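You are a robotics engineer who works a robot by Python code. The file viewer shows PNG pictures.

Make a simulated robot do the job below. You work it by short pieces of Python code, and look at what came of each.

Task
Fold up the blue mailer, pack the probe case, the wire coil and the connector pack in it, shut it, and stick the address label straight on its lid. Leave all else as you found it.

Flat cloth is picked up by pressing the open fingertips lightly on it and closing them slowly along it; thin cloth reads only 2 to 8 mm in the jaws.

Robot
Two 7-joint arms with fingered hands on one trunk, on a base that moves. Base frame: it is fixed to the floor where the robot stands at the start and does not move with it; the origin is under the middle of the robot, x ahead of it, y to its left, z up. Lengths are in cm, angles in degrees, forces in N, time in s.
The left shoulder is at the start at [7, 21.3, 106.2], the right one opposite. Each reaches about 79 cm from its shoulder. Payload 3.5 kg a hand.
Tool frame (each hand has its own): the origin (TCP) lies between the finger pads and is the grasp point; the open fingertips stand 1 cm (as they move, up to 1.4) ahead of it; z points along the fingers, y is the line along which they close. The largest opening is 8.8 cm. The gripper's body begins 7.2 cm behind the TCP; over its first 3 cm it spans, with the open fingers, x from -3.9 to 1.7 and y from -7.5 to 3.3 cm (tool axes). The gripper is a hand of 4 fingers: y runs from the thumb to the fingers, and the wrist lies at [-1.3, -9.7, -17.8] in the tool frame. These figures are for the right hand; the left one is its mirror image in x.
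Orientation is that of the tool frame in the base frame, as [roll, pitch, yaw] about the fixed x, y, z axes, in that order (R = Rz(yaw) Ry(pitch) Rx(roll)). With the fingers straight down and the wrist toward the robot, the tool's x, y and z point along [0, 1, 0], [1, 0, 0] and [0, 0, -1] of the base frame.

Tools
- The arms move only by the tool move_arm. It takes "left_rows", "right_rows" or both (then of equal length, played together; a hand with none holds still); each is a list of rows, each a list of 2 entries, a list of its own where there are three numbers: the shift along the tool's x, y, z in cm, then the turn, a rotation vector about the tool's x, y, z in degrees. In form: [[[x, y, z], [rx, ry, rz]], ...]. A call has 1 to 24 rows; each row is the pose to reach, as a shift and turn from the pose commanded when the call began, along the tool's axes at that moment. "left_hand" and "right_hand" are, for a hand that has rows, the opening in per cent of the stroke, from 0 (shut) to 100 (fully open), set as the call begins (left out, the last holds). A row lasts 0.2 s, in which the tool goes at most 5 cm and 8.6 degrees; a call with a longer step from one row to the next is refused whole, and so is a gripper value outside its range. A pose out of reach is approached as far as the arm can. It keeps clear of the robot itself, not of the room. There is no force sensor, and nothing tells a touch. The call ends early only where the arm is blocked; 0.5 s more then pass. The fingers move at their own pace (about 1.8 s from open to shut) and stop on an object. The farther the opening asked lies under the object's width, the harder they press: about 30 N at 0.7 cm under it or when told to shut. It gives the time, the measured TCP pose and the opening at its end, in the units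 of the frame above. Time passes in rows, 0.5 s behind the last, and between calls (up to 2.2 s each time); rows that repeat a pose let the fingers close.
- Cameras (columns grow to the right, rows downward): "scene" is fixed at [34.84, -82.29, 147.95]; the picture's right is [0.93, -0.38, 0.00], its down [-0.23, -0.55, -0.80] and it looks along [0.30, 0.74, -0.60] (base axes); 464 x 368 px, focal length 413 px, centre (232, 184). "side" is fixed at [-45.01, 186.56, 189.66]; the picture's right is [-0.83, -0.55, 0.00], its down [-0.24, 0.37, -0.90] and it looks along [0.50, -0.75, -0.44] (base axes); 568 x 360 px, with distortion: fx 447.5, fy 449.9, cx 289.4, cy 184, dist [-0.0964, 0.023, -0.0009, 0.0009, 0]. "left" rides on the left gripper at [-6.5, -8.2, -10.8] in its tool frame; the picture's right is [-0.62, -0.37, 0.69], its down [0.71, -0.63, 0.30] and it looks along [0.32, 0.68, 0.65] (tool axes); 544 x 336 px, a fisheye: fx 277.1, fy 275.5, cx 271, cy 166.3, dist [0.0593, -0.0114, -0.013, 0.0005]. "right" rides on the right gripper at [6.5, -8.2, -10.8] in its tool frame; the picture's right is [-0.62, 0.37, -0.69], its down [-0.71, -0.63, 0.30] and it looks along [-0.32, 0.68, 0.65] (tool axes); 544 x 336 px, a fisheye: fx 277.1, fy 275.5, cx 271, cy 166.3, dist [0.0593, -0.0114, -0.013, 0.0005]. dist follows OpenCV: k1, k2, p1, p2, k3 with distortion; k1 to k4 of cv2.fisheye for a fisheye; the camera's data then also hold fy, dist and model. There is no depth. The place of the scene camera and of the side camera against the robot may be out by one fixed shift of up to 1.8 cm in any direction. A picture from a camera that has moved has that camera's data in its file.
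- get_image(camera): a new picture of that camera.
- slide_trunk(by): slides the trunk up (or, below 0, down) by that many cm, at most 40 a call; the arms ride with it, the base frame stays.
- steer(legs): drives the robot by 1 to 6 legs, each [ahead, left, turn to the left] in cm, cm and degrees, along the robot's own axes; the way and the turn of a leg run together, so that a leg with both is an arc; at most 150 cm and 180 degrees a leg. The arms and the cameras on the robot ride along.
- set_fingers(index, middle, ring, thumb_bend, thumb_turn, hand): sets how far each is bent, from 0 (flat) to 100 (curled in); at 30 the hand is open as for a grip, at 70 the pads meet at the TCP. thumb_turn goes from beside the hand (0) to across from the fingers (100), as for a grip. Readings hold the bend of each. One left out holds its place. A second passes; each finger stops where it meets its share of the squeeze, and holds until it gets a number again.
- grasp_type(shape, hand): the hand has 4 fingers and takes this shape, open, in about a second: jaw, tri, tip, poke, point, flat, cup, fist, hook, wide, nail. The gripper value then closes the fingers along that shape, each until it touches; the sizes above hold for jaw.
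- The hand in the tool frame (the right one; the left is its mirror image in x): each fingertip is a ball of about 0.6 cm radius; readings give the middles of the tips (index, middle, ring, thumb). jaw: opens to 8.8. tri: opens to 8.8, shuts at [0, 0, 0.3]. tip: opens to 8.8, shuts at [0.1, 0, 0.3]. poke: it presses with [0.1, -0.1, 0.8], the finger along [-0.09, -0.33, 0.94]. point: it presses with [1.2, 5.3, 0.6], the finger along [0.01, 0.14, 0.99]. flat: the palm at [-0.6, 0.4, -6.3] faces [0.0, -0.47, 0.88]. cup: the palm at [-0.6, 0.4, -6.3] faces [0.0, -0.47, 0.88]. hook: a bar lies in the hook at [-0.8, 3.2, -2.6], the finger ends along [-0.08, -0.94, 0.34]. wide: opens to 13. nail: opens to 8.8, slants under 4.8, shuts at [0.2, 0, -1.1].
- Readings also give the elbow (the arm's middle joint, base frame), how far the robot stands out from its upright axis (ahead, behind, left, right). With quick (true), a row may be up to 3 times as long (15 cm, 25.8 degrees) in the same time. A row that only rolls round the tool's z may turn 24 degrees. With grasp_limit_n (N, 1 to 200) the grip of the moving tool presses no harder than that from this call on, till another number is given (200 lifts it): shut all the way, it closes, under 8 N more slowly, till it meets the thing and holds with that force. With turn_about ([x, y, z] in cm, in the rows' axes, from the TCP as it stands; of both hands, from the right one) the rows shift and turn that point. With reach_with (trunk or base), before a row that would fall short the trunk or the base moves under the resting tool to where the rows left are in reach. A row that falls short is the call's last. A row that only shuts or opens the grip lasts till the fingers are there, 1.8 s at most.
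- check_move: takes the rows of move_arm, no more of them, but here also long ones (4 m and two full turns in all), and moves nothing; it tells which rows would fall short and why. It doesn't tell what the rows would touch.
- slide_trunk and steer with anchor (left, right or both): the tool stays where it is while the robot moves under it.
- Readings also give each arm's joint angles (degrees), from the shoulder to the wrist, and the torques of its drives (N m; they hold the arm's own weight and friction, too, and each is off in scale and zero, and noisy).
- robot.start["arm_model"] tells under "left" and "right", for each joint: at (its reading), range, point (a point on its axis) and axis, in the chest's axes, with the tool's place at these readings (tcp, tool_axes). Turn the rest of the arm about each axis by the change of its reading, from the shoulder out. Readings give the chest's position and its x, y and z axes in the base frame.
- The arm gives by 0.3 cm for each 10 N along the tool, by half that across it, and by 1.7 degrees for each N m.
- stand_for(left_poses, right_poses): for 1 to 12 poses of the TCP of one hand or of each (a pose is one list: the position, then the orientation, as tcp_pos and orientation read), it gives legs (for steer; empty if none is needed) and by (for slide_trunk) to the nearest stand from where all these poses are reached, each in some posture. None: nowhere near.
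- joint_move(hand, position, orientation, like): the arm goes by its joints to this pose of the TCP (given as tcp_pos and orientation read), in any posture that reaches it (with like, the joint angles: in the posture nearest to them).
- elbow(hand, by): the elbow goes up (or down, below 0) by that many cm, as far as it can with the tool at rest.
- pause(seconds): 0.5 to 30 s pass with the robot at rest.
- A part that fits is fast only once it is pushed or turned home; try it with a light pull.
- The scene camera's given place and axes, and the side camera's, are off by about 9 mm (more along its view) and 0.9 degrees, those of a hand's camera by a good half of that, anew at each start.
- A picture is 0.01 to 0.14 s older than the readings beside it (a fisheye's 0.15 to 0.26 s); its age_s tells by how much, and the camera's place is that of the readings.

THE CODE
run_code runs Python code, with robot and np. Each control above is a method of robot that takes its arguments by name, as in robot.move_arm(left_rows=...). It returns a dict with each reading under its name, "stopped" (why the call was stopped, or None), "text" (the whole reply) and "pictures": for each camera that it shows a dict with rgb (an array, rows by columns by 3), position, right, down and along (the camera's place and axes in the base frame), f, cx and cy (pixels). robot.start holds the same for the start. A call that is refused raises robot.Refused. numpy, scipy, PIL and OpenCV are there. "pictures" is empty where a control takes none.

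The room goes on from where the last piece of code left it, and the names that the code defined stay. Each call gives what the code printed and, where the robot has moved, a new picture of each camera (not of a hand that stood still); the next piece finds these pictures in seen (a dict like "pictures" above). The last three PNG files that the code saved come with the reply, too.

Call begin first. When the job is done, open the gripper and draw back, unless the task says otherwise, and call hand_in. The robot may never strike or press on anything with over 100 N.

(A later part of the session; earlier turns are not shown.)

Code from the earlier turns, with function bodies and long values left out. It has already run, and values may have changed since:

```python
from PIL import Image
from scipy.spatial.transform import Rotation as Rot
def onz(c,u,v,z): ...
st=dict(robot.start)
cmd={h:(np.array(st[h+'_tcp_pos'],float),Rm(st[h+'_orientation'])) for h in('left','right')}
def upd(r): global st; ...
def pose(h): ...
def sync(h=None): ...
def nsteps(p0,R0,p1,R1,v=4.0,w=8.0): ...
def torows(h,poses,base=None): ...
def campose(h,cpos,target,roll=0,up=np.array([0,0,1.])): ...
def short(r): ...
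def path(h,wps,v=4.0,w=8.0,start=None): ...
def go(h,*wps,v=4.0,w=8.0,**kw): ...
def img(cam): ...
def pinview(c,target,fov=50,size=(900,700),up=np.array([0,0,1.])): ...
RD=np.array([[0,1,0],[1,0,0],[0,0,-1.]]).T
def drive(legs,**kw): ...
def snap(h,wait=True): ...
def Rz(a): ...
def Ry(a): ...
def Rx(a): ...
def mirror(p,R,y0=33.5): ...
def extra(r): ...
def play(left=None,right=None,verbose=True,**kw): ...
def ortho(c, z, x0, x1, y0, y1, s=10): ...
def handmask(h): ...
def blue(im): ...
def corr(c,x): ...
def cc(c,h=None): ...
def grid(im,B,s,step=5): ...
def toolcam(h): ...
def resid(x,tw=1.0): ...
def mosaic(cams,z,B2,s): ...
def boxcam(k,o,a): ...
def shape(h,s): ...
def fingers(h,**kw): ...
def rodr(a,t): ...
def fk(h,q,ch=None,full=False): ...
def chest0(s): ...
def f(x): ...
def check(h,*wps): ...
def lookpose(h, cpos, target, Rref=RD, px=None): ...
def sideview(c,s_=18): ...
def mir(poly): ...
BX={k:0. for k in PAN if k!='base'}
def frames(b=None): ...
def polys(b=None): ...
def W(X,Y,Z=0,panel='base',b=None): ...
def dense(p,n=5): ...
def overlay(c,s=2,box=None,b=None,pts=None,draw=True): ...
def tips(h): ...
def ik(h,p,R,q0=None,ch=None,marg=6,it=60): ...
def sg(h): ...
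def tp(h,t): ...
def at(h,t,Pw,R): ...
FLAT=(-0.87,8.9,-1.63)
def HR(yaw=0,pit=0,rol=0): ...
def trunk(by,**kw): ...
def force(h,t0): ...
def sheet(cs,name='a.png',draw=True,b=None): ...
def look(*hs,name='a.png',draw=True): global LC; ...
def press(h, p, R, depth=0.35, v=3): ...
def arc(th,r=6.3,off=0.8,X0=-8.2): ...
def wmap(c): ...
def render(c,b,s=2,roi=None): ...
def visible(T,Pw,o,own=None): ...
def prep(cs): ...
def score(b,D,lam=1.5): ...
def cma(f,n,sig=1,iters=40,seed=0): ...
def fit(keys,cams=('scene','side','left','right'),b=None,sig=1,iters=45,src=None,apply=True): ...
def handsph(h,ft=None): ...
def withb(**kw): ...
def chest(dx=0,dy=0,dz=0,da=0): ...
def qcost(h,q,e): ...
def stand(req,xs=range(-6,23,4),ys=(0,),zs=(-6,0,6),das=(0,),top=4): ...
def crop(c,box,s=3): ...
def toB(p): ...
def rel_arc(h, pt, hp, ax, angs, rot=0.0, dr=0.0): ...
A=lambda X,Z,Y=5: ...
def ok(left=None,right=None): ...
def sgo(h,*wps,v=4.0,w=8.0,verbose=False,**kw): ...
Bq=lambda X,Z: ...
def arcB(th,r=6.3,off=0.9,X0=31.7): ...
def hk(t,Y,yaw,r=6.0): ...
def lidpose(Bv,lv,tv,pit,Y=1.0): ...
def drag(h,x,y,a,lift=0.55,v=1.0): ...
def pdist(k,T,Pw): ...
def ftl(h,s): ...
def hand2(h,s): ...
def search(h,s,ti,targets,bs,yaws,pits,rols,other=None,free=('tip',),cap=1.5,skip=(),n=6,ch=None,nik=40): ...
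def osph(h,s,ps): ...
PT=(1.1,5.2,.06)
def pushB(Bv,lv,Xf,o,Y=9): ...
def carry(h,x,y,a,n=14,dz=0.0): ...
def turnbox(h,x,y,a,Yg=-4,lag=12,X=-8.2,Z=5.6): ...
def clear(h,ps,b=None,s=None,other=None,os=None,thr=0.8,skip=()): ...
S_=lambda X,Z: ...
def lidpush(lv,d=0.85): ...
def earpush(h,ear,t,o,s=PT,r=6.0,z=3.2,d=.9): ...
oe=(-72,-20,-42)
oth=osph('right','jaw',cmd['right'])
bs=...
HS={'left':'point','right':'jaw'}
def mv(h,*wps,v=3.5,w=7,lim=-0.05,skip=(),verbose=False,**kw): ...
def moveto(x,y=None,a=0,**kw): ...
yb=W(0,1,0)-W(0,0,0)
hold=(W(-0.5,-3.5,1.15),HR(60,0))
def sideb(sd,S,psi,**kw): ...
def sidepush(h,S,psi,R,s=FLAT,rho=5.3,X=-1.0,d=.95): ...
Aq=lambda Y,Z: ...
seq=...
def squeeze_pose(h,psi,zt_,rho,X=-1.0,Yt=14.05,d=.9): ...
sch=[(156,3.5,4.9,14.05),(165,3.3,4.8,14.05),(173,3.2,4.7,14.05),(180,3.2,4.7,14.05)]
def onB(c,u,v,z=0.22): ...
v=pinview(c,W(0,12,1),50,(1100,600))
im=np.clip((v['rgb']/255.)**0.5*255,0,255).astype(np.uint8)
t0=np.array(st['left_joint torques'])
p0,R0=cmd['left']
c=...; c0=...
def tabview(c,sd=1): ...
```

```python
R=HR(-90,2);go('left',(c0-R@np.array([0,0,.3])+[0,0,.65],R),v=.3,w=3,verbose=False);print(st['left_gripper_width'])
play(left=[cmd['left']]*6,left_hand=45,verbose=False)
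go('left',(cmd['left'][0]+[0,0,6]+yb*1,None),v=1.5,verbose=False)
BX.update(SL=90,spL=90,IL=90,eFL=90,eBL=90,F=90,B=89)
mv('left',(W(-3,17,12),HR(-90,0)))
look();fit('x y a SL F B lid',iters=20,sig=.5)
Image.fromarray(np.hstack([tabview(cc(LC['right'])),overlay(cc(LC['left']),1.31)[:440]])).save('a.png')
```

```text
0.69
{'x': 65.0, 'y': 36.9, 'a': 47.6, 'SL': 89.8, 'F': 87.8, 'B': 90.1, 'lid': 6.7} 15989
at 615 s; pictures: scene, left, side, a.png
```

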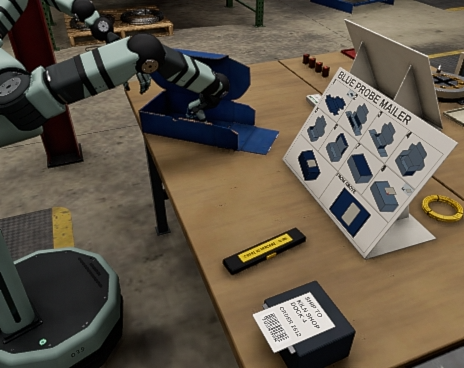

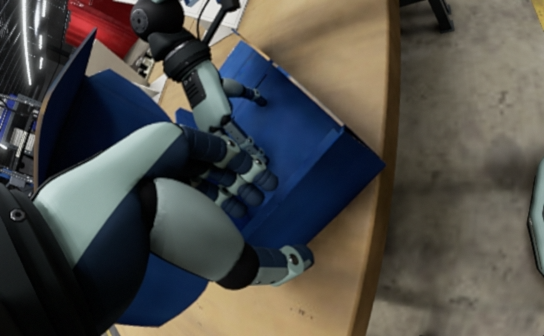

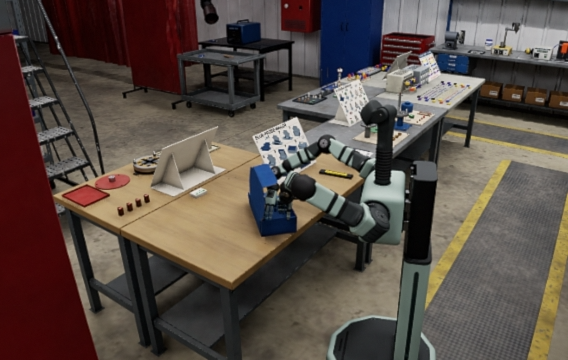

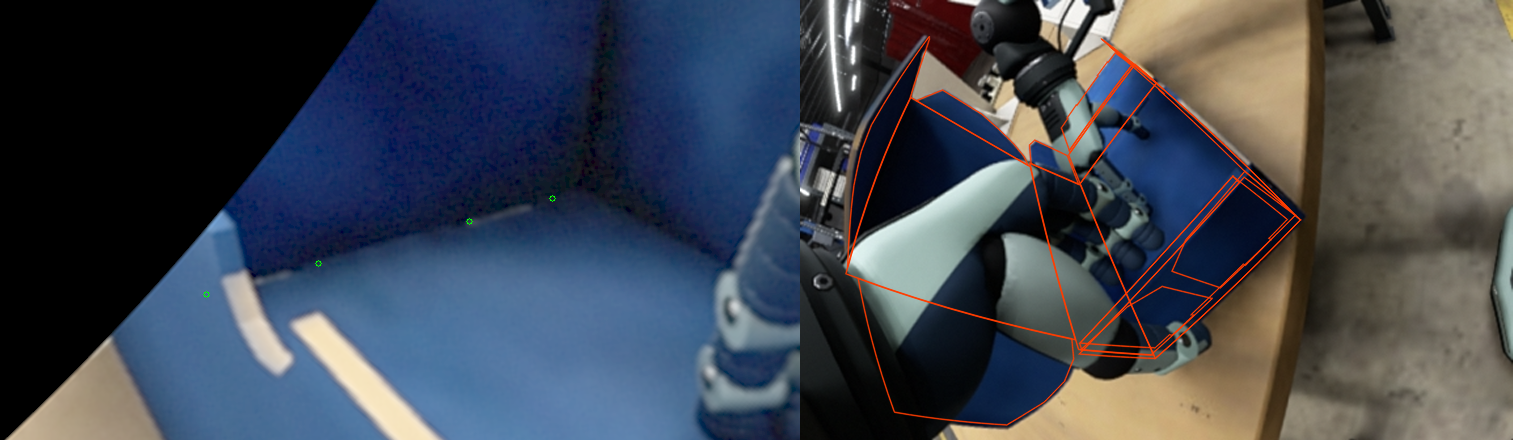

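```python
go('right',(cmd['right'][0]+[0,0,2],None),verbose=False)
mv('left',([48,66,104],Rz(-30)@RD),left_hand=100)
mv('right',(W(-2.5,-4,11),HR(55,0)),(W(-8.2,-4,13),HR(10,5)))
def pinchturn(h,x,y,a,Yg=-4,X=-8.3,Z=5.6,lag=0):
    R=HR(0,5);pg=W(X,Yg,Z)
    sgo(h,(pg+[0,0,7],R),**{h+'_hand':45});sync(h);go(h,(pg,R),v=2,verbose=False)
    play(**{h:[cmd[h]]*6,h+'_hand':0},grasp_limit_n=30,verbose=False)
    da=a-BX['a'];ps=carry(h,x,y,a,max(10,int(abs(da)/3)+4));n=len(ps)
    ps=[(p,Rz(np.sign(da)*lag*min(1,3*(i+1)/n))@R) for i,(p,R) in enumerate(ps)]
    ok(**{h:ps});play(**{h:ps},verbose=False);BX.update(x=x,y=y,a=a)
    play(**{h:[cmd[h]]*5,h+'_hand':50},verbose=False)
    go(h,(cmd[h][0]+[0,0,7],None),verbose=False)
pinchturn('right',64,37,0)
look();fit('x y a',('scene','side','left'),iters=25,sig=3);sheet([LC['scene'],LC['left']])
```

```text
{'x': 64.6, 'y': 35.2, 'a': -10.9} 6964
at 637 s; pictures: scene, right, left, side, a.png
```

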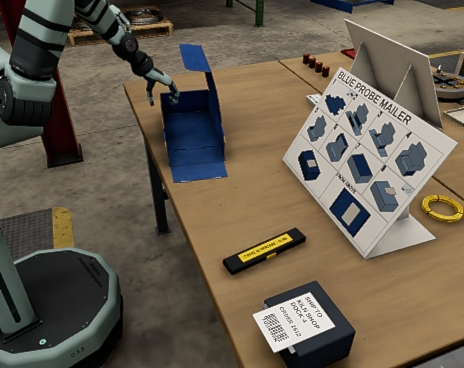

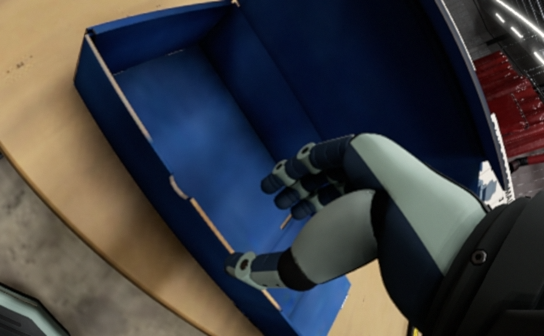

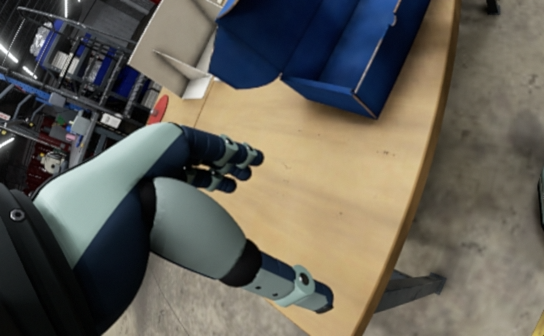

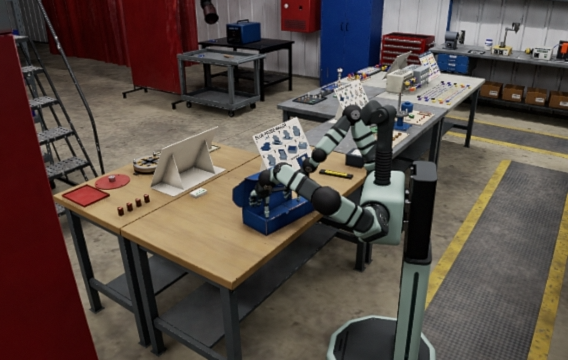

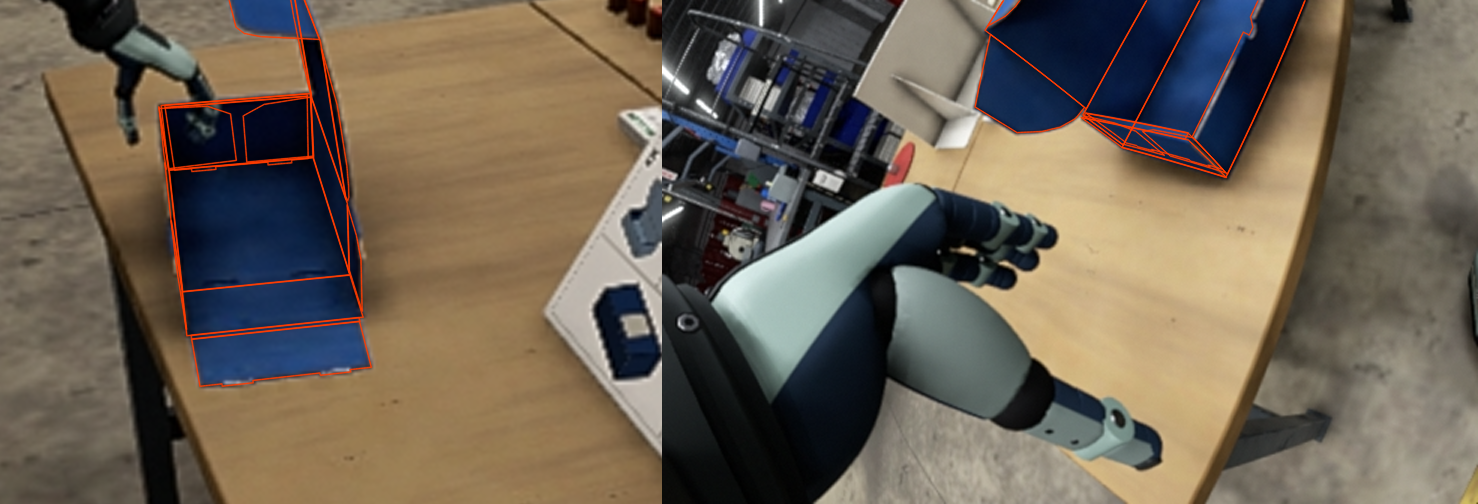

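```python
go('right',(cmd['right'][0]+[-2,0,3],None),verbose=False)
moveto(7,40,0,anchor='right')
def pinchturn(h,x,y,a,Yg=-4,X=-8.3,Z=5.6):
    R=HR(11*sg(h),5);pg=W(X,Yg,Z)
    sgo(h,(pg+[0,0,7],R),**{h+'_hand':45});sync(h);go(h,(pg,R),v=2,verbose=False)
    play(**{h:[cmd[h]]*6,h+'_hand':0},grasp_limit_n=30,verbose=False)
    da=a-BX['a'];ps=carry(h,x,y,a,max(10,int(abs(da)/3)+4))
    ok(**{h:ps});play(**{h:ps},verbose=False);BX.update(x=x,y=y,a=a)
    play(**{h:[cmd[h]]*5,h+'_hand':50},verbose=False)
    go(h,(cmd[h][0]+[0,0,7],None),verbose=False)
pinchturn('right',65,38,-47)
look();fit('x y a',('scene','side','left'),iters=25,sig=2);fit('F B lid eFR eBR SR',('scene','side','right'),iters=20,sig=.5);sheet([LC['scene'],LC['side']])
```

```text
t=643.5 stop=None
 left: [ 59.48  56.66 103.96] [-179.9   -0.2   40.1] w=8.75 err=[0. 0. 0.] rot=[0. 0. 0.]
 right: [53.7  33.13 95.74] [-175.3    0.1   90. ] w=4.28 err=[0. 0. 0.] rot=[0. 0. 0.] [6.28, 40.33, -0.1]
{'x': 65.2, 'y': 38.0, 'a': -47.9} 10230
{'F': 89.5, 'B': 90.0, 'lid': 6.2, 'eFR': -6.8, 'eBR': 7.1, 'SR': -1.0} 10939
at 658 s; pictures: scene, right, left, side, a.png
```

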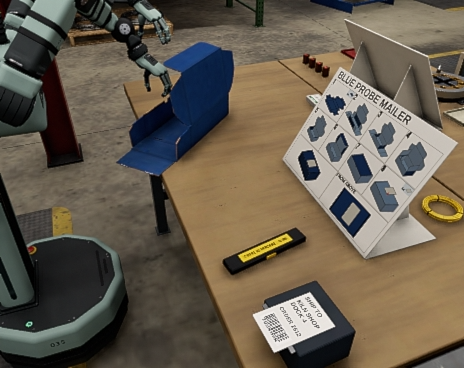

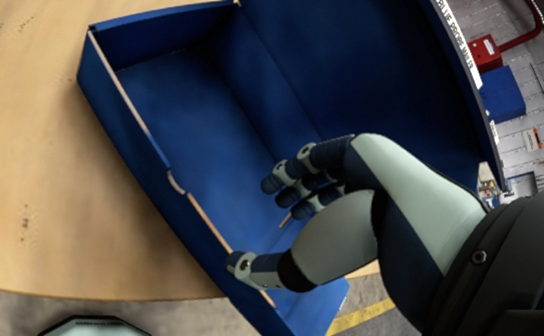

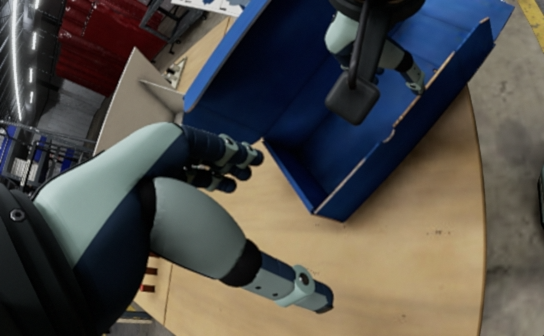

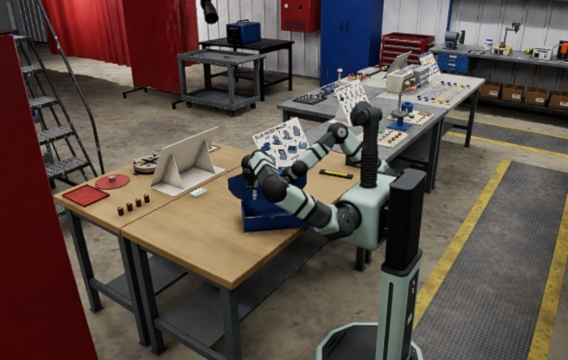

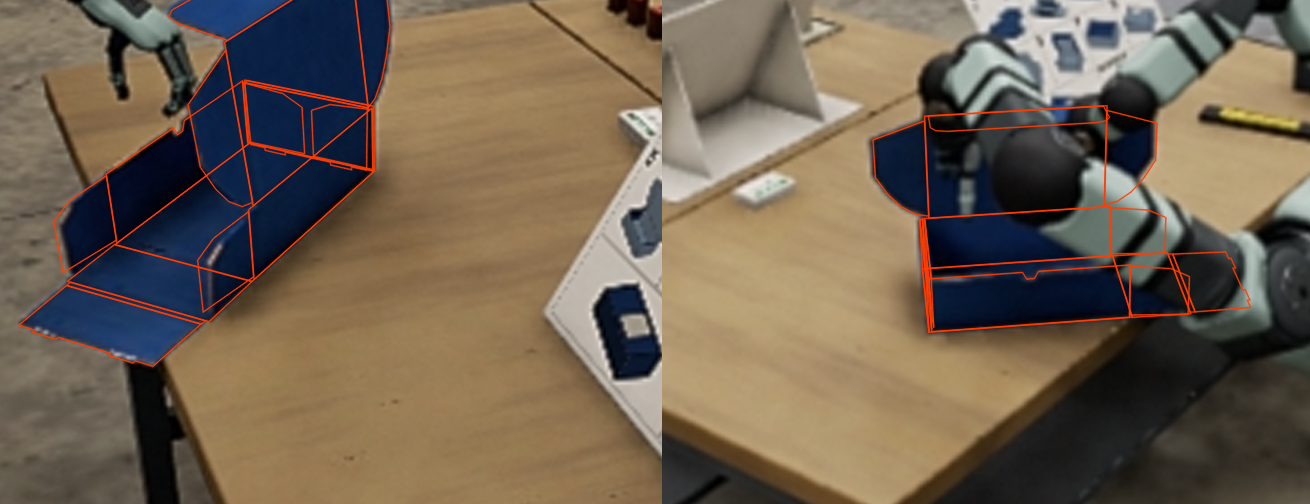

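```python
BX.update(eFR=0,eBR=0,SR=0,F=90,B=90)
yb=W(0,1,0)-W(0,0,0);xb=W(1,0,0)-W(0,0,0)
mv('right',(W(-9,-6,15),HR(30,0)),(W(-6,-20,14),HR(60,0)))
moveto(4.5,42,-20,anchor='both')
hold=(W(-0.8,1.5,1.15),HR(-55,0))
mv('left',(W(-6,8,16),HR(-55,0)),(W(-2,2,12),HR(-55,0)),(hold[0]+[0,0,3],hold[1]))
shape('right','point');HS['right']='point'
look();fit('x y a lid',iters=20,sig=.6)
press('left',W(-0.8,1.5,1.15),HR(-55,0),0.9)
oth=osph('left','jaw',cmd['left'])
bs=[withb(lid=t) for t in(6,-22)]
search('right','point',0,[W(26,-9,.85,'lid',b) for b in bs],bs,range(0,101,10),range(-60,1,10),range(-45,46,15),other=oth,n=4,nik=40,cap=1.0)
```

```text
EXTRA {'right hand out of reach, approached as far as the arm can': 'row 8 (row 8: the arm is stretched; short by 0.4 cm and 0.0 degrees)'}
STOPPED None
t=659.9 stop=None
 left: [ 59.35  56.35 104.12] [-179.9   -0.3   40.1] w=8.75 err=[-0.13 -0.31  0.16] rot=[ 0.06 -0.08 -0.  ]
 right: [46.77 29.05 94.26] [-178.5   -0.4  101.8] w=4.38 err=[0.45 0.01 0.18] rot=[ 0.08  1.55 -0.27]
Traceback (most recent call last):
  File "code99", line 4, in <module>
    mv('right',(W(-9,-6,15),HR(30,0)),(W(-6,-20,14),HR(60,0)))
    ~~^^^^^^^^^^^^^^^^^^^^^^^^^^^^^^^^^^^^^^^^^^^^^^^^^^^^^^^^
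  File "code84", line 9, in mv
    ok(**{h:ps});return play(**{h:ps},verbose=verbose,**kw)
                        ~~~~^^^^^^^^^^^^^^^^^^^^^^^^^^^^^^^
  File "code9", line 19, in play
    raise RuntimeError('move ended early')
RuntimeError: move ended early
at 660 s; pictures: scene, right, side
```

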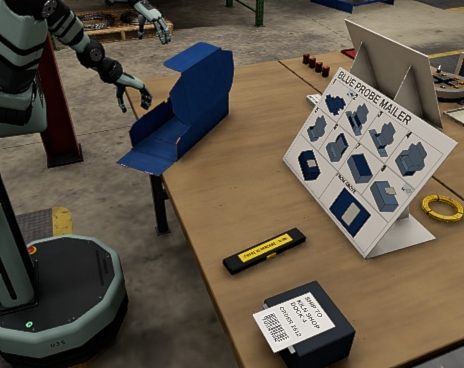

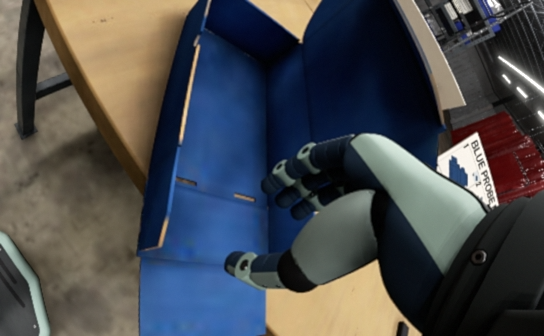

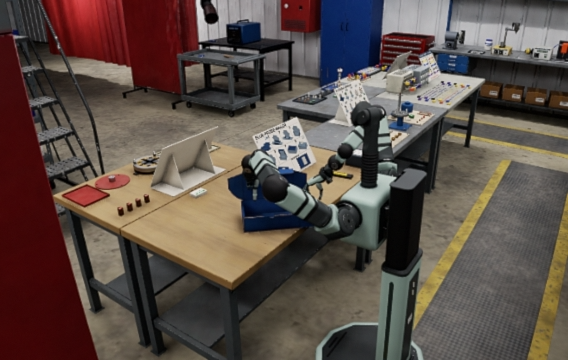

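```python
import re
def play(left=None,right=None,verbose=True,**kw):
    seqs={h:list(s) for h,s in(('left',left),('right',right)) if s}
    n=max(len(s) for s in seqs.values())
    for h in seqs: seqs[h]+=[seqs[h][-1]]*(n-len(seqs[h]))
    i=0;tries=0
    while i<n:
        r=upd(robot.move_arm(**{h+'_rows':torows(h,s[i:i+24]) for h,s in seqs.items()},**kw))
        kw={k:v for k,v in kw.items() if not k.endswith('_hand')}
        ex=extra(r);sh=[v for k,v in ex.items() if 'reach' in k]
        if r['stopped'] or sh:
            m=re.search(r'row (\d+).*short by ([\d.]+) cm and ([\d.]+) deg',sh[0]) if sh else None
            for h in seqs: sync(h)
            if not r['stopped'] and m and float(m[2])<1.2 and float(m[3])<2.5 and tries<2:
                print('retry',sh);tries+=1;i+=int(m[1])-1;continue
            print('STOPPED',r['stopped'],ex);print(short(r));raise RuntimeError('move ended early')
        if ex: print('EXTRA',ex)
        for h,s in seqs.items(): cmd[h]=s[i:i+24][-1]
        i+=24
    if verbose: print(short(r))
    return r
moveto(4.5,42,-20,anchor='both')
hold=(W(-0.8,1.5,1.15),HR(-55,0))
mv('left',(W(-6,8,16),HR(-55,0)),(W(-2,2,12),HR(-55,0)),(hold[0]+[0,0,3],hold[1]))
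shape('right','point');HS['right']='point'
look();fit('x y a lid',iters=20,sig=.6)
press('left',W(-0.8,1.5,1.15),HR(-55,0),0.9)
oth=osph('left','jaw',cmd['left'])
bs=[withb(lid=t) for t in(6,-22)]
search('right','point',0,[W(26,-9,.85,'lid',b) for b in bs],bs,range(0,101,10),range(-60,1,10),range(-45,46,15),other=oth,n=4,nik=40,cap=1.0)
```

```text
t=664.4 stop=None
 left: [ 59.53  56.47 104.14] [-179.9   -0.3   40.1] w=8.75 err=[0. 0. 0.] rot=[0. 0. 0.]
 right: [46.24 28.83 93.97] [179.7  -0.3 102. ] w=4.38 err=[0. 0. 0.] rot=[0. 0. 0.] [5.07, 41.91, -19.9]
Traceback (most recent call last):
  File "code100", line 25, in <module>
    mv('left',(W(-6,8,16),HR(-55,0)),(W(-2,2,12),HR(-55,0)),(hold[0]+[0,0,3],hold[1]))
    ~~^^^^^^^^^^^^^^^^^^^^^^^^^^^^^^^^^^^^^^^^^^^^^^^^^^^^^^^^^^^^^^^^^^^^^^^^^^^^^^^^
  File "code84", line 8, in mv
    if c!='clear': raise RuntimeError('CLEARANCE '+c)
                   ^^^^^^^^^^^^^^^^^^^^^^^^^^^^^^^^^^
RuntimeError: CLEARANCE tuck/flange:-0.2@18
at 664 s; pictures: scene, right, side
```

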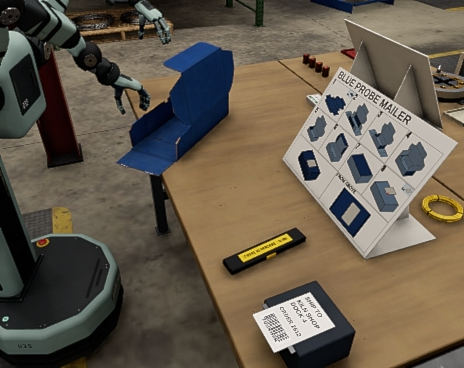

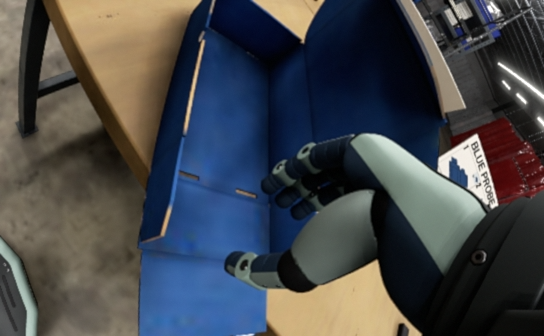

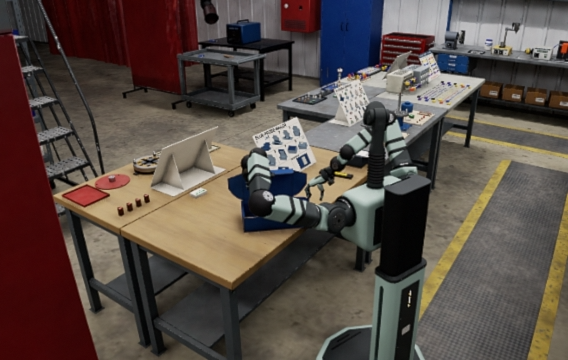

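```python
hold=(W(-1.3,1.5,1.15),HR(-50,0))
mv('left',(W(-8,8,16),HR(-45,-10)),(W(-2.3,2,10.5),HR(-48,-12)),(W(-1.8,1.5,6),HR(-50,-5)),(hold[0]+[0,0,3],hold[1]))
shape('right','point');HS['right']='point'
look();fit('x y a lid',iters=20,sig=.6)
press('left',W(-1.3,1.5,1.15),HR(-50,0),0.9)
oth=osph('left','jaw',cmd['left'])
bs=[withb(lid=t) for t in(6,-22)]
_=search('right','point',0,[W(26,-9,.85,'lid',b) for b in bs],bs,range(0,101,10),range(-60,1,10),range(-45,46,15),other=oth,n=4,nik=40,cap=1.0)
```

```text
{'x': 65.1, 'y': 37.9, 'a': -47.9, 'lid': 6.4} 20521
press left [ 0.08 -0.12  0.78] tips z [81.   81.05 81.18 80.88] F [-3.24  3.3  15.61]
point (0.02, (40, -40, 0), 0.15, 3.2, [134, -2, 44, 114, 47, 53, 14])
point (0.03, (10, -20, 30), 0.25, 3.3, [140, -4, 47, 110, 47, 31, 46])
point (0.05, (20, -30, 15), 0.18, 3.5, [136, -6, 50, 109, 57, 36, 35])
point (0.06, (0, -20, 45), 0.4, 3.6, [133, -5, 50, 111, 56, 44, 63])
at 672 s; pictures: scene, right, left, side
```

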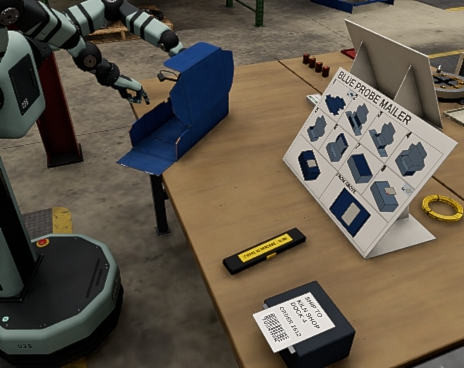

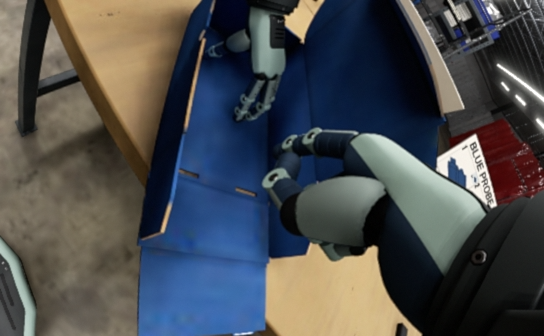

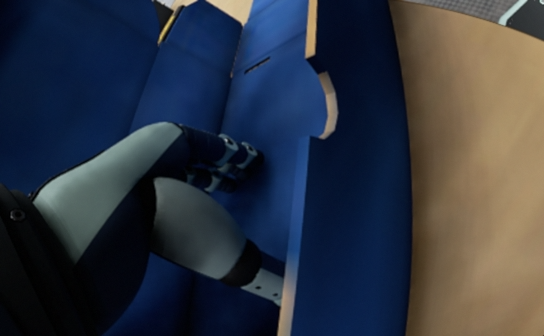

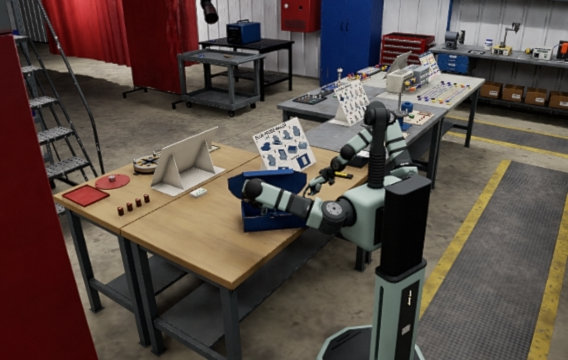

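```python
Rp=HR(45,-38,0)
def lidpush(lv,d=0.85): b=withb(lid=lv);return at('right',PT,W(25.5,-9.5,d,'lid',b),Rp)
mv('right',at('right',PT,W(0,-15,15),Rp),lidpush(6,2.5));sync('right')
sgo('right',*[lidpush(l) for l in(6,-4,-12,-17)],v=.8)
BX.update(lid=-15);look();fit('x y a B lid',iters=15,sig=.6)
go('right',lidpush(6,2.5),v=1.2,verbose=False)
BX.update(lid=-8);look();fit('x y a B lid',iters=15,sig=.6)
oe=(72,-20,42)
seq=[earpush('right','eBR',t,oe) for t in(-15,0,15,30,45,60,75,90,105,118,126)]
print(clear('right',[s[0] for s in seq],[s[1] for s in seq],'point',os='jaw'))
p0=seq[0][0]
mv('right',at('right',PT,W(0,-21,13),HR(60,-30,20)),at('right',PT,W(5,-25,8),HR(*oe)),at('right',PT,W(11.5,-24,4),HR(*oe)),p0);sync('right')
ok(right=path('right',[s[0] for s in seq[1:]]));print(st['right_elbow'])
```

```text
Traceback (most recent call last):
  File "code102", line 4, in <module>
    mv('right',at('right',PT,W(0,-15,15),Rp),lidpush(6,2.5));sync('right')
    ~~^^^^^^^^^^^^^^^^^^^^^^^^^^^^^^^^^^^^^^^^^^^^^^^^^^^^^^
  File "code84", line 9, in mv
    ok(**{h:ps});return play(**{h:ps},verbose=verbose,**kw)
    ~~^^^^^^^^^^
  File "code45", line 7, in ok
    if 'short' in t: raise RuntimeError('CHECK: '+' | '.join(l for l in t.split('\n') if 'short' in l)[:600])
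                     ^^^^^^^^^^^^^^^^^^^^^^^^^^^^^^^^^^^^^^^^^^^^^^^^^^^^^^^^^^^^^^^^^^^^^^^^^^^^^^^^^^^^^^^^
RuntimeError: CHECK: right hand would fall short: row 6 (row 6: the arm would meet the robot's body; short by 0.6 cm and 6.0 degrees; another posture of the arm reaches the last pose; with reach_with the robot looks for a place from which the rows are in reach)
at 672 s; pictures: scene, side
```

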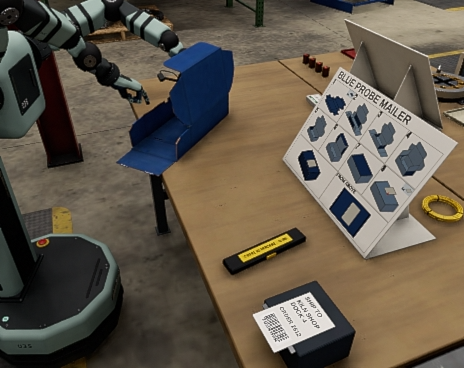

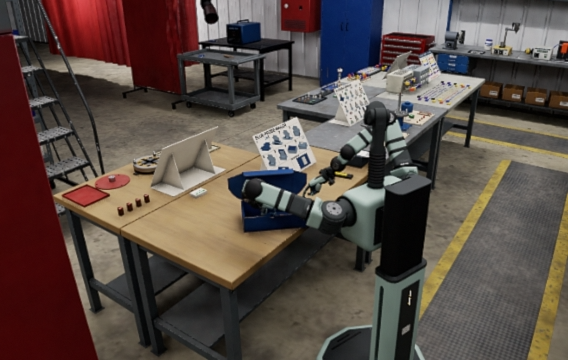

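```python
print(st['right_joint angles'])
def lidpush(lv,d=0.85): b=withb(lid=lv);return at('right',PT,W(24.5,-9.8,d,'lid',b),Rp)
for o in((50,-28,0),(55,-25,10),(45,-22,15),(60,-20,15),(60,-15,25)):
    Rp=HR(*o);pp=path('right',[at('right',PT,W(2,-14,15),Rp),lidpush(6,2.5),lidpush(-17)])
    c=clear('right',[lidpush(6),lidpush(-17)],[withb(lid=6),withb(lid=-17)],'point',os='jaw',thr=.5)
    try: ok(right=pp);print(o,'OK',c)
    except RuntimeError as e: print(o,str(e)[:110],c)
```

```text
[147.6, 13.8, 58.1, 128.1, 38.2, 3.5, -7.6]
(50, -28, 0) OK dR/f2:-0.3@0 dR/palm:-0.1@0 lid/tip0:0.2@0 lid/f0:0.4@0
(55, -25, 10) OK dR/palm:-0.9@0 dR/f2:-0.8@0 dR/f1:-0.4@0 lid/f0:0.2@0 lid/tip0:0.2@0 dR/f0:0.3@0
(45, -22, 15) OK dR/palm:-1.3@0 dR/f2:-0.8@0 dR/f1:-0.0@0 lid/f0:0.1@0 lid/tip0:0.2@0 dR/f0:0.2@0
(60, -20, 15) OK dR/palm:-1.1@1 dR/f1:-0.8@0 dR/f2:-0.7@1 lid/f0:-0.4@0 dR/tip2:-0.3@0 dR/f0:-0.2@0 lid/tip0:0.2@0
(60, -15, 25) OK dR/palm:-1.1@1 lid/f0:-0.8@0 dR/f0:-0.8@0 dR/f1:-0.8@1 dR/f2:-0.7@1 dR/tip2:-0.3@1 dR/tip1:0.0@0 lid/tip0:0.2@0 dR/th:0.3@0
at 672 s; pictures: scene, side
```

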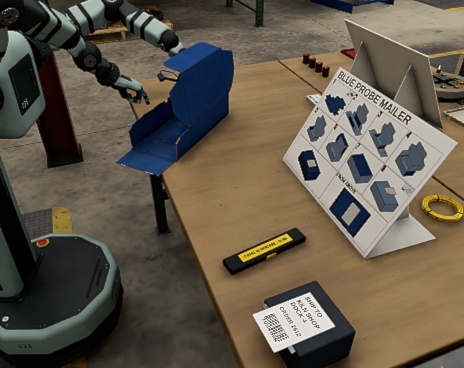

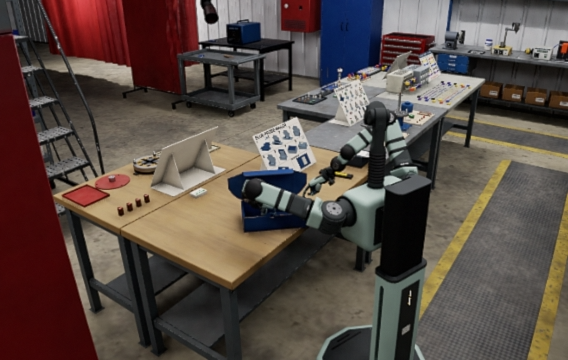

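```python
Rp=HR(42,-28,-3)
mv('right',at('right',PT,W(2,-14,15),Rp),lidpush(6,2.5));sync('right')
sgo('right',*[lidpush(l) for l in(6,-4,-12,-17)],v=.8)
BX.update(lid=-15);look();fit('x y a B lid',iters=15,sig=.6)
go('right',lidpush(6,2.5),v=1.2,verbose=False)
BX.update(lid=-8);look();fit('x y a B lid',iters=15,sig=.6)
oe=(72,-20,42)
seq=[earpush('right','eBR',t,oe) for t in(-15,0,15,30,45,60,75,90,105,118,126)]
print(clear('right',[s[0] for s in seq],[s[1] for s in seq],'point',os='jaw'))
p0=seq[0][0]
mv('right',at('right',PT,W(0,-21,13),HR(60,-22,15)),at('right',PT,W(5,-25,8),HR(*oe)),at('right',PT,W(11.5,-24,4),HR(*oe)),p0);sync('right')
ok(right=path('right',[s[0] for s in seq[1:]]));print(st['right_elbow'])
```

```text
{'x': 65.2, 'y': 37.8, 'a': -46.8, 'B': 82.5, 'lid': -2.9} 27047
{'x': 65.3, 'y': 37.9, 'a': -47.0, 'B': 84.2, 'lid': 1.6} 26819
eBR/f0:0.1@10 eBR/tip0:0.1@10
[22.43, -4.09, 105.78]
at 683 s; pictures: scene, right, left, side
```

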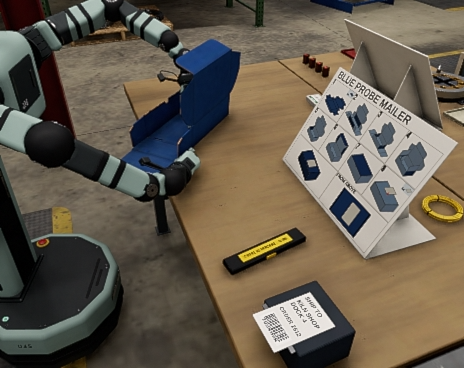

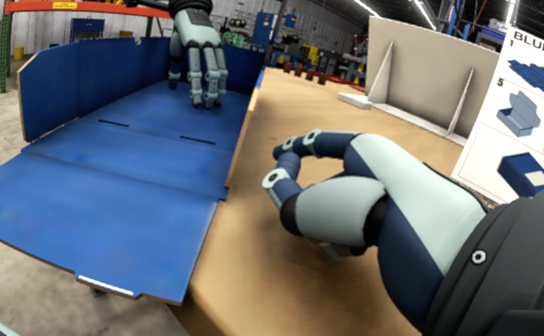

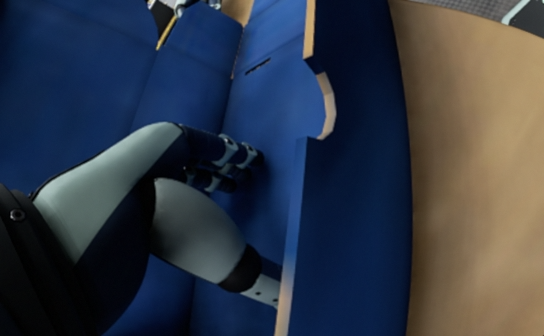

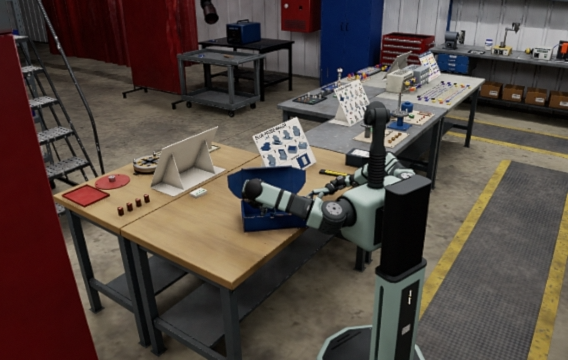

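```python
look();fit('x y a B lid eBR',iters=15,sig=.4)
seq=[earpush('right','eBR',t,oe) for t in(-15,0,15,30,45,60,75,90,105,118,126)]
go('right',*[s[0] for s in seq[1:]],v=.9)
BX.update(eBR=125);look();fit('x y a B eBR',iters=15,sig=.6);c1=LC['right'];b1=dict(BX)
go('right',*[earpush('right','eBR',t,oe)[0] for t in(110,90,70,55)],v=1,verbose=False)
BX.update(eBR=90);look();fit('x y a B lid eBR',iters=20,sig=.6)
Image.fromarray(np.hstack([overlay(cc(c1),1.3,b=b1),overlay(cc(LC['right']),1.3)])).save('a.png');print(st['right_elbow'])
```

```text
{'x': 65.5, 'y': 38.1, 'a': -47.3, 'B': 89.3, 'lid': -4.1, 'eBR': 2.1} 24203
t=690.8 stop=None
 left: [65.6  39.83 81.01] [178.8  -0.9  -7.7] w=8.19 err=[ 0.27 -0.08  0.68] rot=[-1.31 -0.73  0.19]
 right: [55.93 26.43 81.13] [154.5 -38.7 131.3] w=8.09 err=[-0.22 -0.14  0.21] rot=[-0.5   0.17 -0.15]
{'x': 65.5, 'y': 37.9, 'a': -47.8, 'B': 88.9, 'eBR': 137.0} 26540
{'x': 65.4, 'y': 38.0, 'a': -47.6, 'B': 86.1, 'lid': 0.1, 'eBR': 87.2} 25659
[21.48, -4.99, 109.16]
at 695 s; pictures: scene, right, left, side, a.png
```

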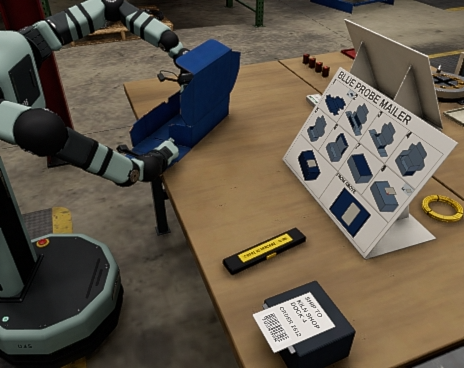

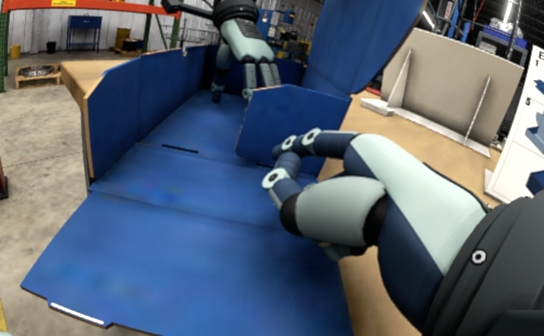

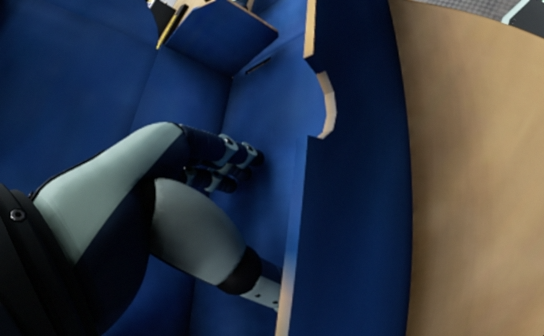

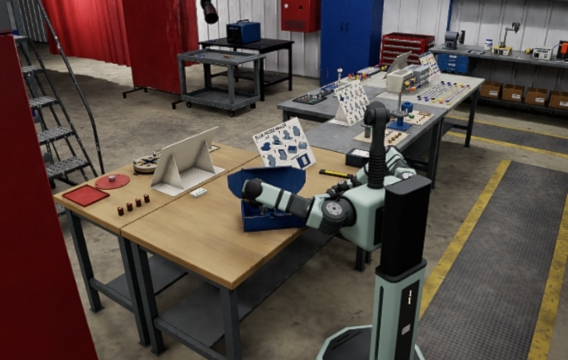

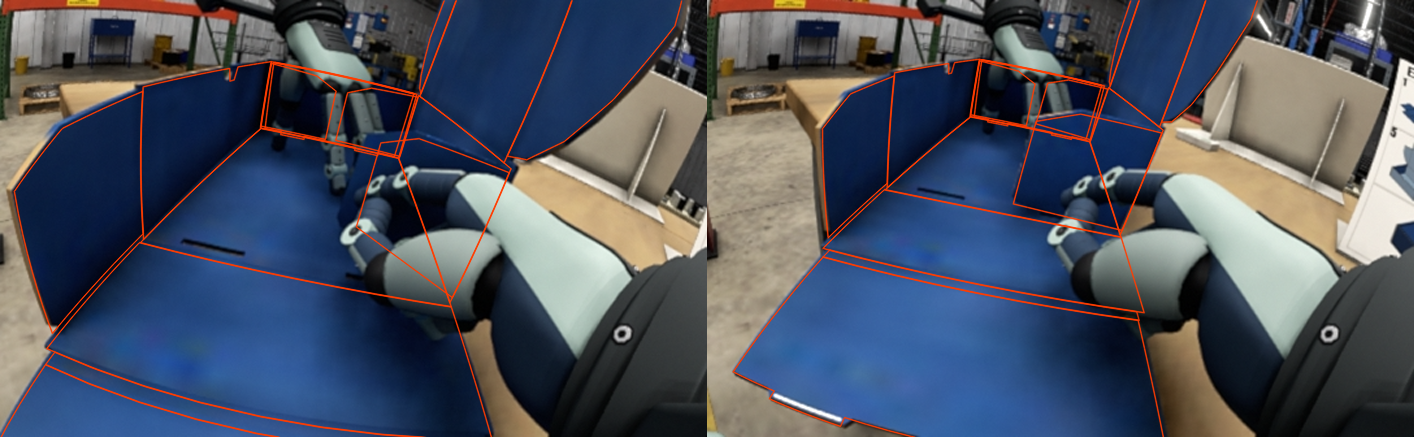

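```python
angs=(-15,0,15,30,45,60,75,90,105,117,125)
seq=[earpush('right','eFR',t,(80-min(max(t,0),90)/90*25,8,-20+min(max(t,0),90)/90*22),z=4.2+min(max(t,0),100)/100*.8,r=5.8) for t in angs]
print(clear('right',[s[0] for s in seq],[s[1] for s in seq],'point',os='jaw'))
p0=seq[0][0]
mv('right',at('right',PT,W(2,-19,7),HR(72,-10,30)),at('right',PT,W(-3,-16,11),HR(75,10,-5)),at('right',PT,W(-10,-17,10.5),HR(80,12,-20)),p0);sync('right')
sgo('right',*[s[0] for s in seq[1:]],v=.9)
go('right',*[s[0] for s in seq[8:3:-1]],v=1,verbose=False)
go('right',(cmd['right'][0]-yb*1+xb*2+[0,0,5],None),verbose=False)
mv('right',at('right',PT,W(1,-15,13.5),HR(80,12,0)))
BX.update(eFR=89);look();fit('x y a F eFR B eBR',iters=25,sig=.5)
c=cc(LC['right']);v=pinview(c,W(0,-13,4),60,(900,600),up=yb);v['h']='right'
Image.fromarray(overlay(v,1)).save('a.png')
```

```text
eFR/f0:-0.2@6 eFR/tip0:0.1@10 eFR/tip3:0.6@10
{'x': 65.2, 'y': 37.7, 'a': -47.4, 'F': 93.7, 'eFR': 86.1, 'B': 86.2, 'eBR': 87.7} 25172
at 710 s; pictures: scene, right, left, side, a.png
```

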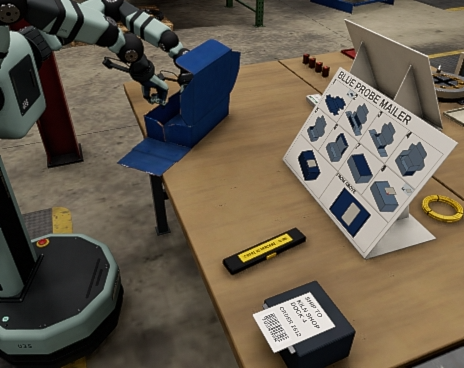

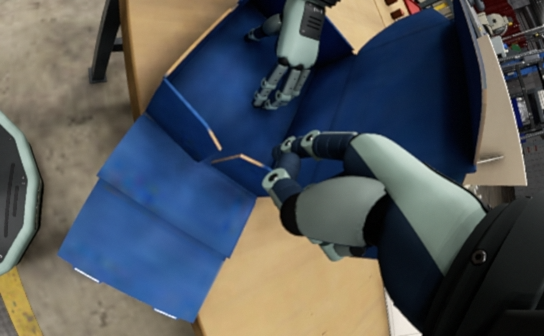

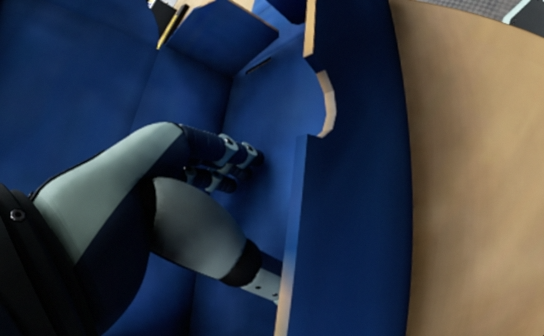

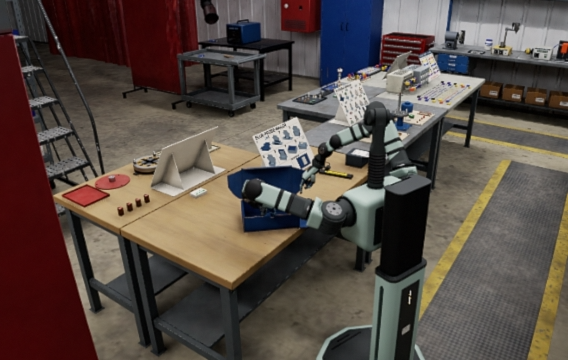

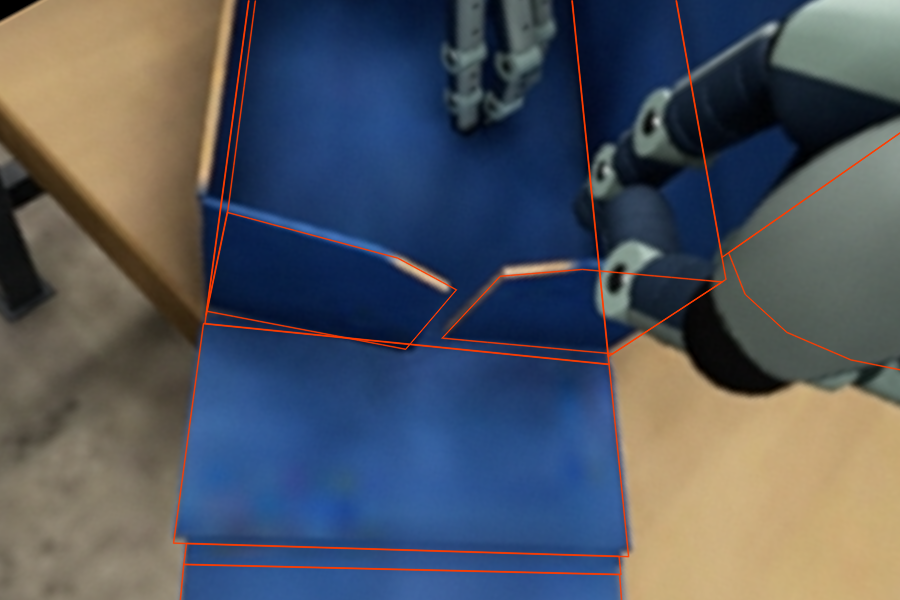

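```python
BX.update(F=91)
seq=[earpush('right','eFR',t,(55,8,2),z=5.0,r=5.8) for t in (70,90,105,120,131)]
mv('right',(seq[0][0][0]+[0,0,5],seq[0][0][1]),seq[0][0]);sync('right')
sgo('right',*[s[0] for s in seq[1:]],v=.9)
go('right',*[s[0] for s in seq[3::-1]],v=1,verbose=False)
go('right',(cmd['right'][0]-yb*1+xb*2+[0,0,5],None),verbose=False)
mv('right',at('right',PT,W(1,-15,13.5),HR(80,12,0)))
BX.update(eFR=90);look();fit('eFR eBR B',iters=15,sig=.4)
c=cc(LC['right']);v=pinview(c,W(0,-13,4),60,(750,500),up=yb);v['h']='right'
Image.fromarray(overlay(v,1)).save('a.png')
```

```text
{'eFR': 89.1, 'eBR': 88.5, 'B': 86.3} 25255
at 719 s; pictures: scene, right, left, side, a.png
```

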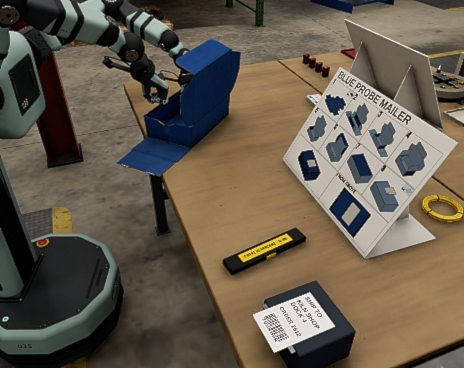

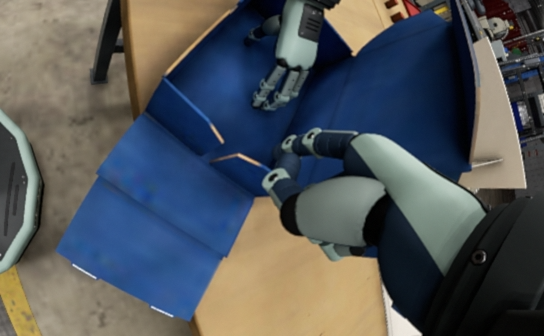

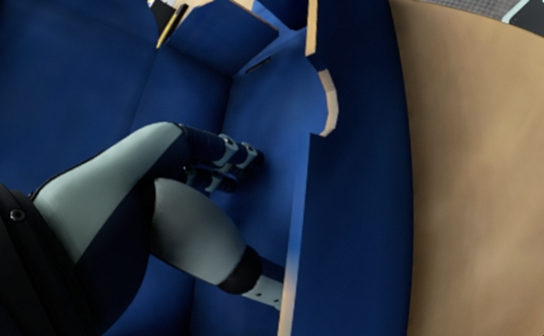

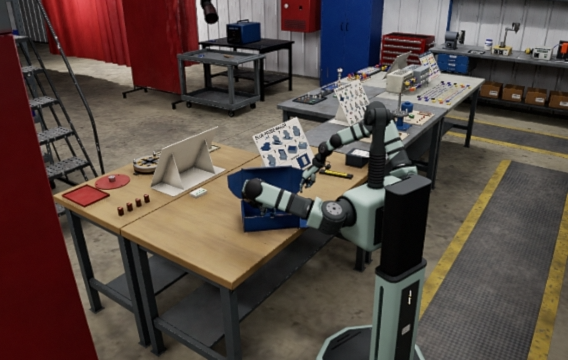

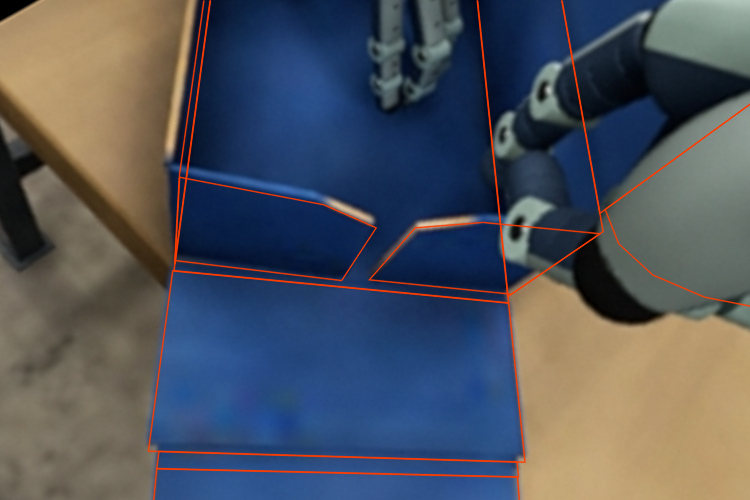

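```python
go('left',(cmd['left'][0]+[0,0,2],None),verbose=False)
press('left',W(-0.8,3.7,1.15),HR(-56,0),1.0)
Rf=HR(90,-3)
Aq=lambda Y,Z:at('right',FLAT,W(-1,-Y,Z),Rf)
mv('right',Aq(20,13));shape('right','flat');HS['right']='flat'
mv('right',Aq(24,9),Aq(31.8,4),Aq(31.8,-3.8));sync('right')
look();fit('x y a B lid',iters=15,sig=.4);Rf=HR(90,-3)
go('right',Aq(31,-3.8),Aq(27,-3.8),v=1.5,verbose=False)
seq=[sidepush('right',S,psi,Rf,d=d) for S,psi,d in((0,3,2.9),(8,12,2.0),(18,22,1.3),(30,24,1.0),(45,24,.95),(62,24,.95))]
print(clear('right',[s[0] for s in seq],[s[1] for s in seq],'flat',os='jaw'))
sgo('right',*[s[0] for s in seq],v=1.2,verbose=True)
BX.update(SR=62,spR=11,IR=11);look();fit('x y a SR spR IR B F',iters=25,sig=.6);sheet([LC['scene'],LC['left']])
```

```text
press left [ 0.15 -0.16  0.81] tips z [80.94 80.93 81.14 80.84] F [-3.42  5.45 19.22]
{'x': 65.2, 'y': 37.7, 'a': -47.4, 'B': 87.3, 'lid': -2.7} 21526
IR/f0:-0.5@0 IR/f1:-0.4@0 IR/f2:-0.2@0 IR/tip1:0.1@4 IR/tip0:0.5@3 IR/tip2:0.5@3
t=738.8 stop=None
 left: [67.36 40.73 81.05] [178.8  -0.9 -13.3] w=7.79 err=[-0.02 -0.11  0.82] rot=[-1.38 -0.6   0.06]
 right: [43.64 20.41 90.67] [176.8   0.  132.8] w=8.08 err=[-0.34 -0.33 -0.01] rot=[ 0.14 -0.15  0.17]
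{'x': 65.5, 'y': 37.9, 'a': -46.3, 'SR': 61.6, 'spR': 12.1, 'IR': -2.0, 'B': 87.7, 'F': 98.3} 16083
at 739 s; pictures: scene, right, left, side, a.png
```

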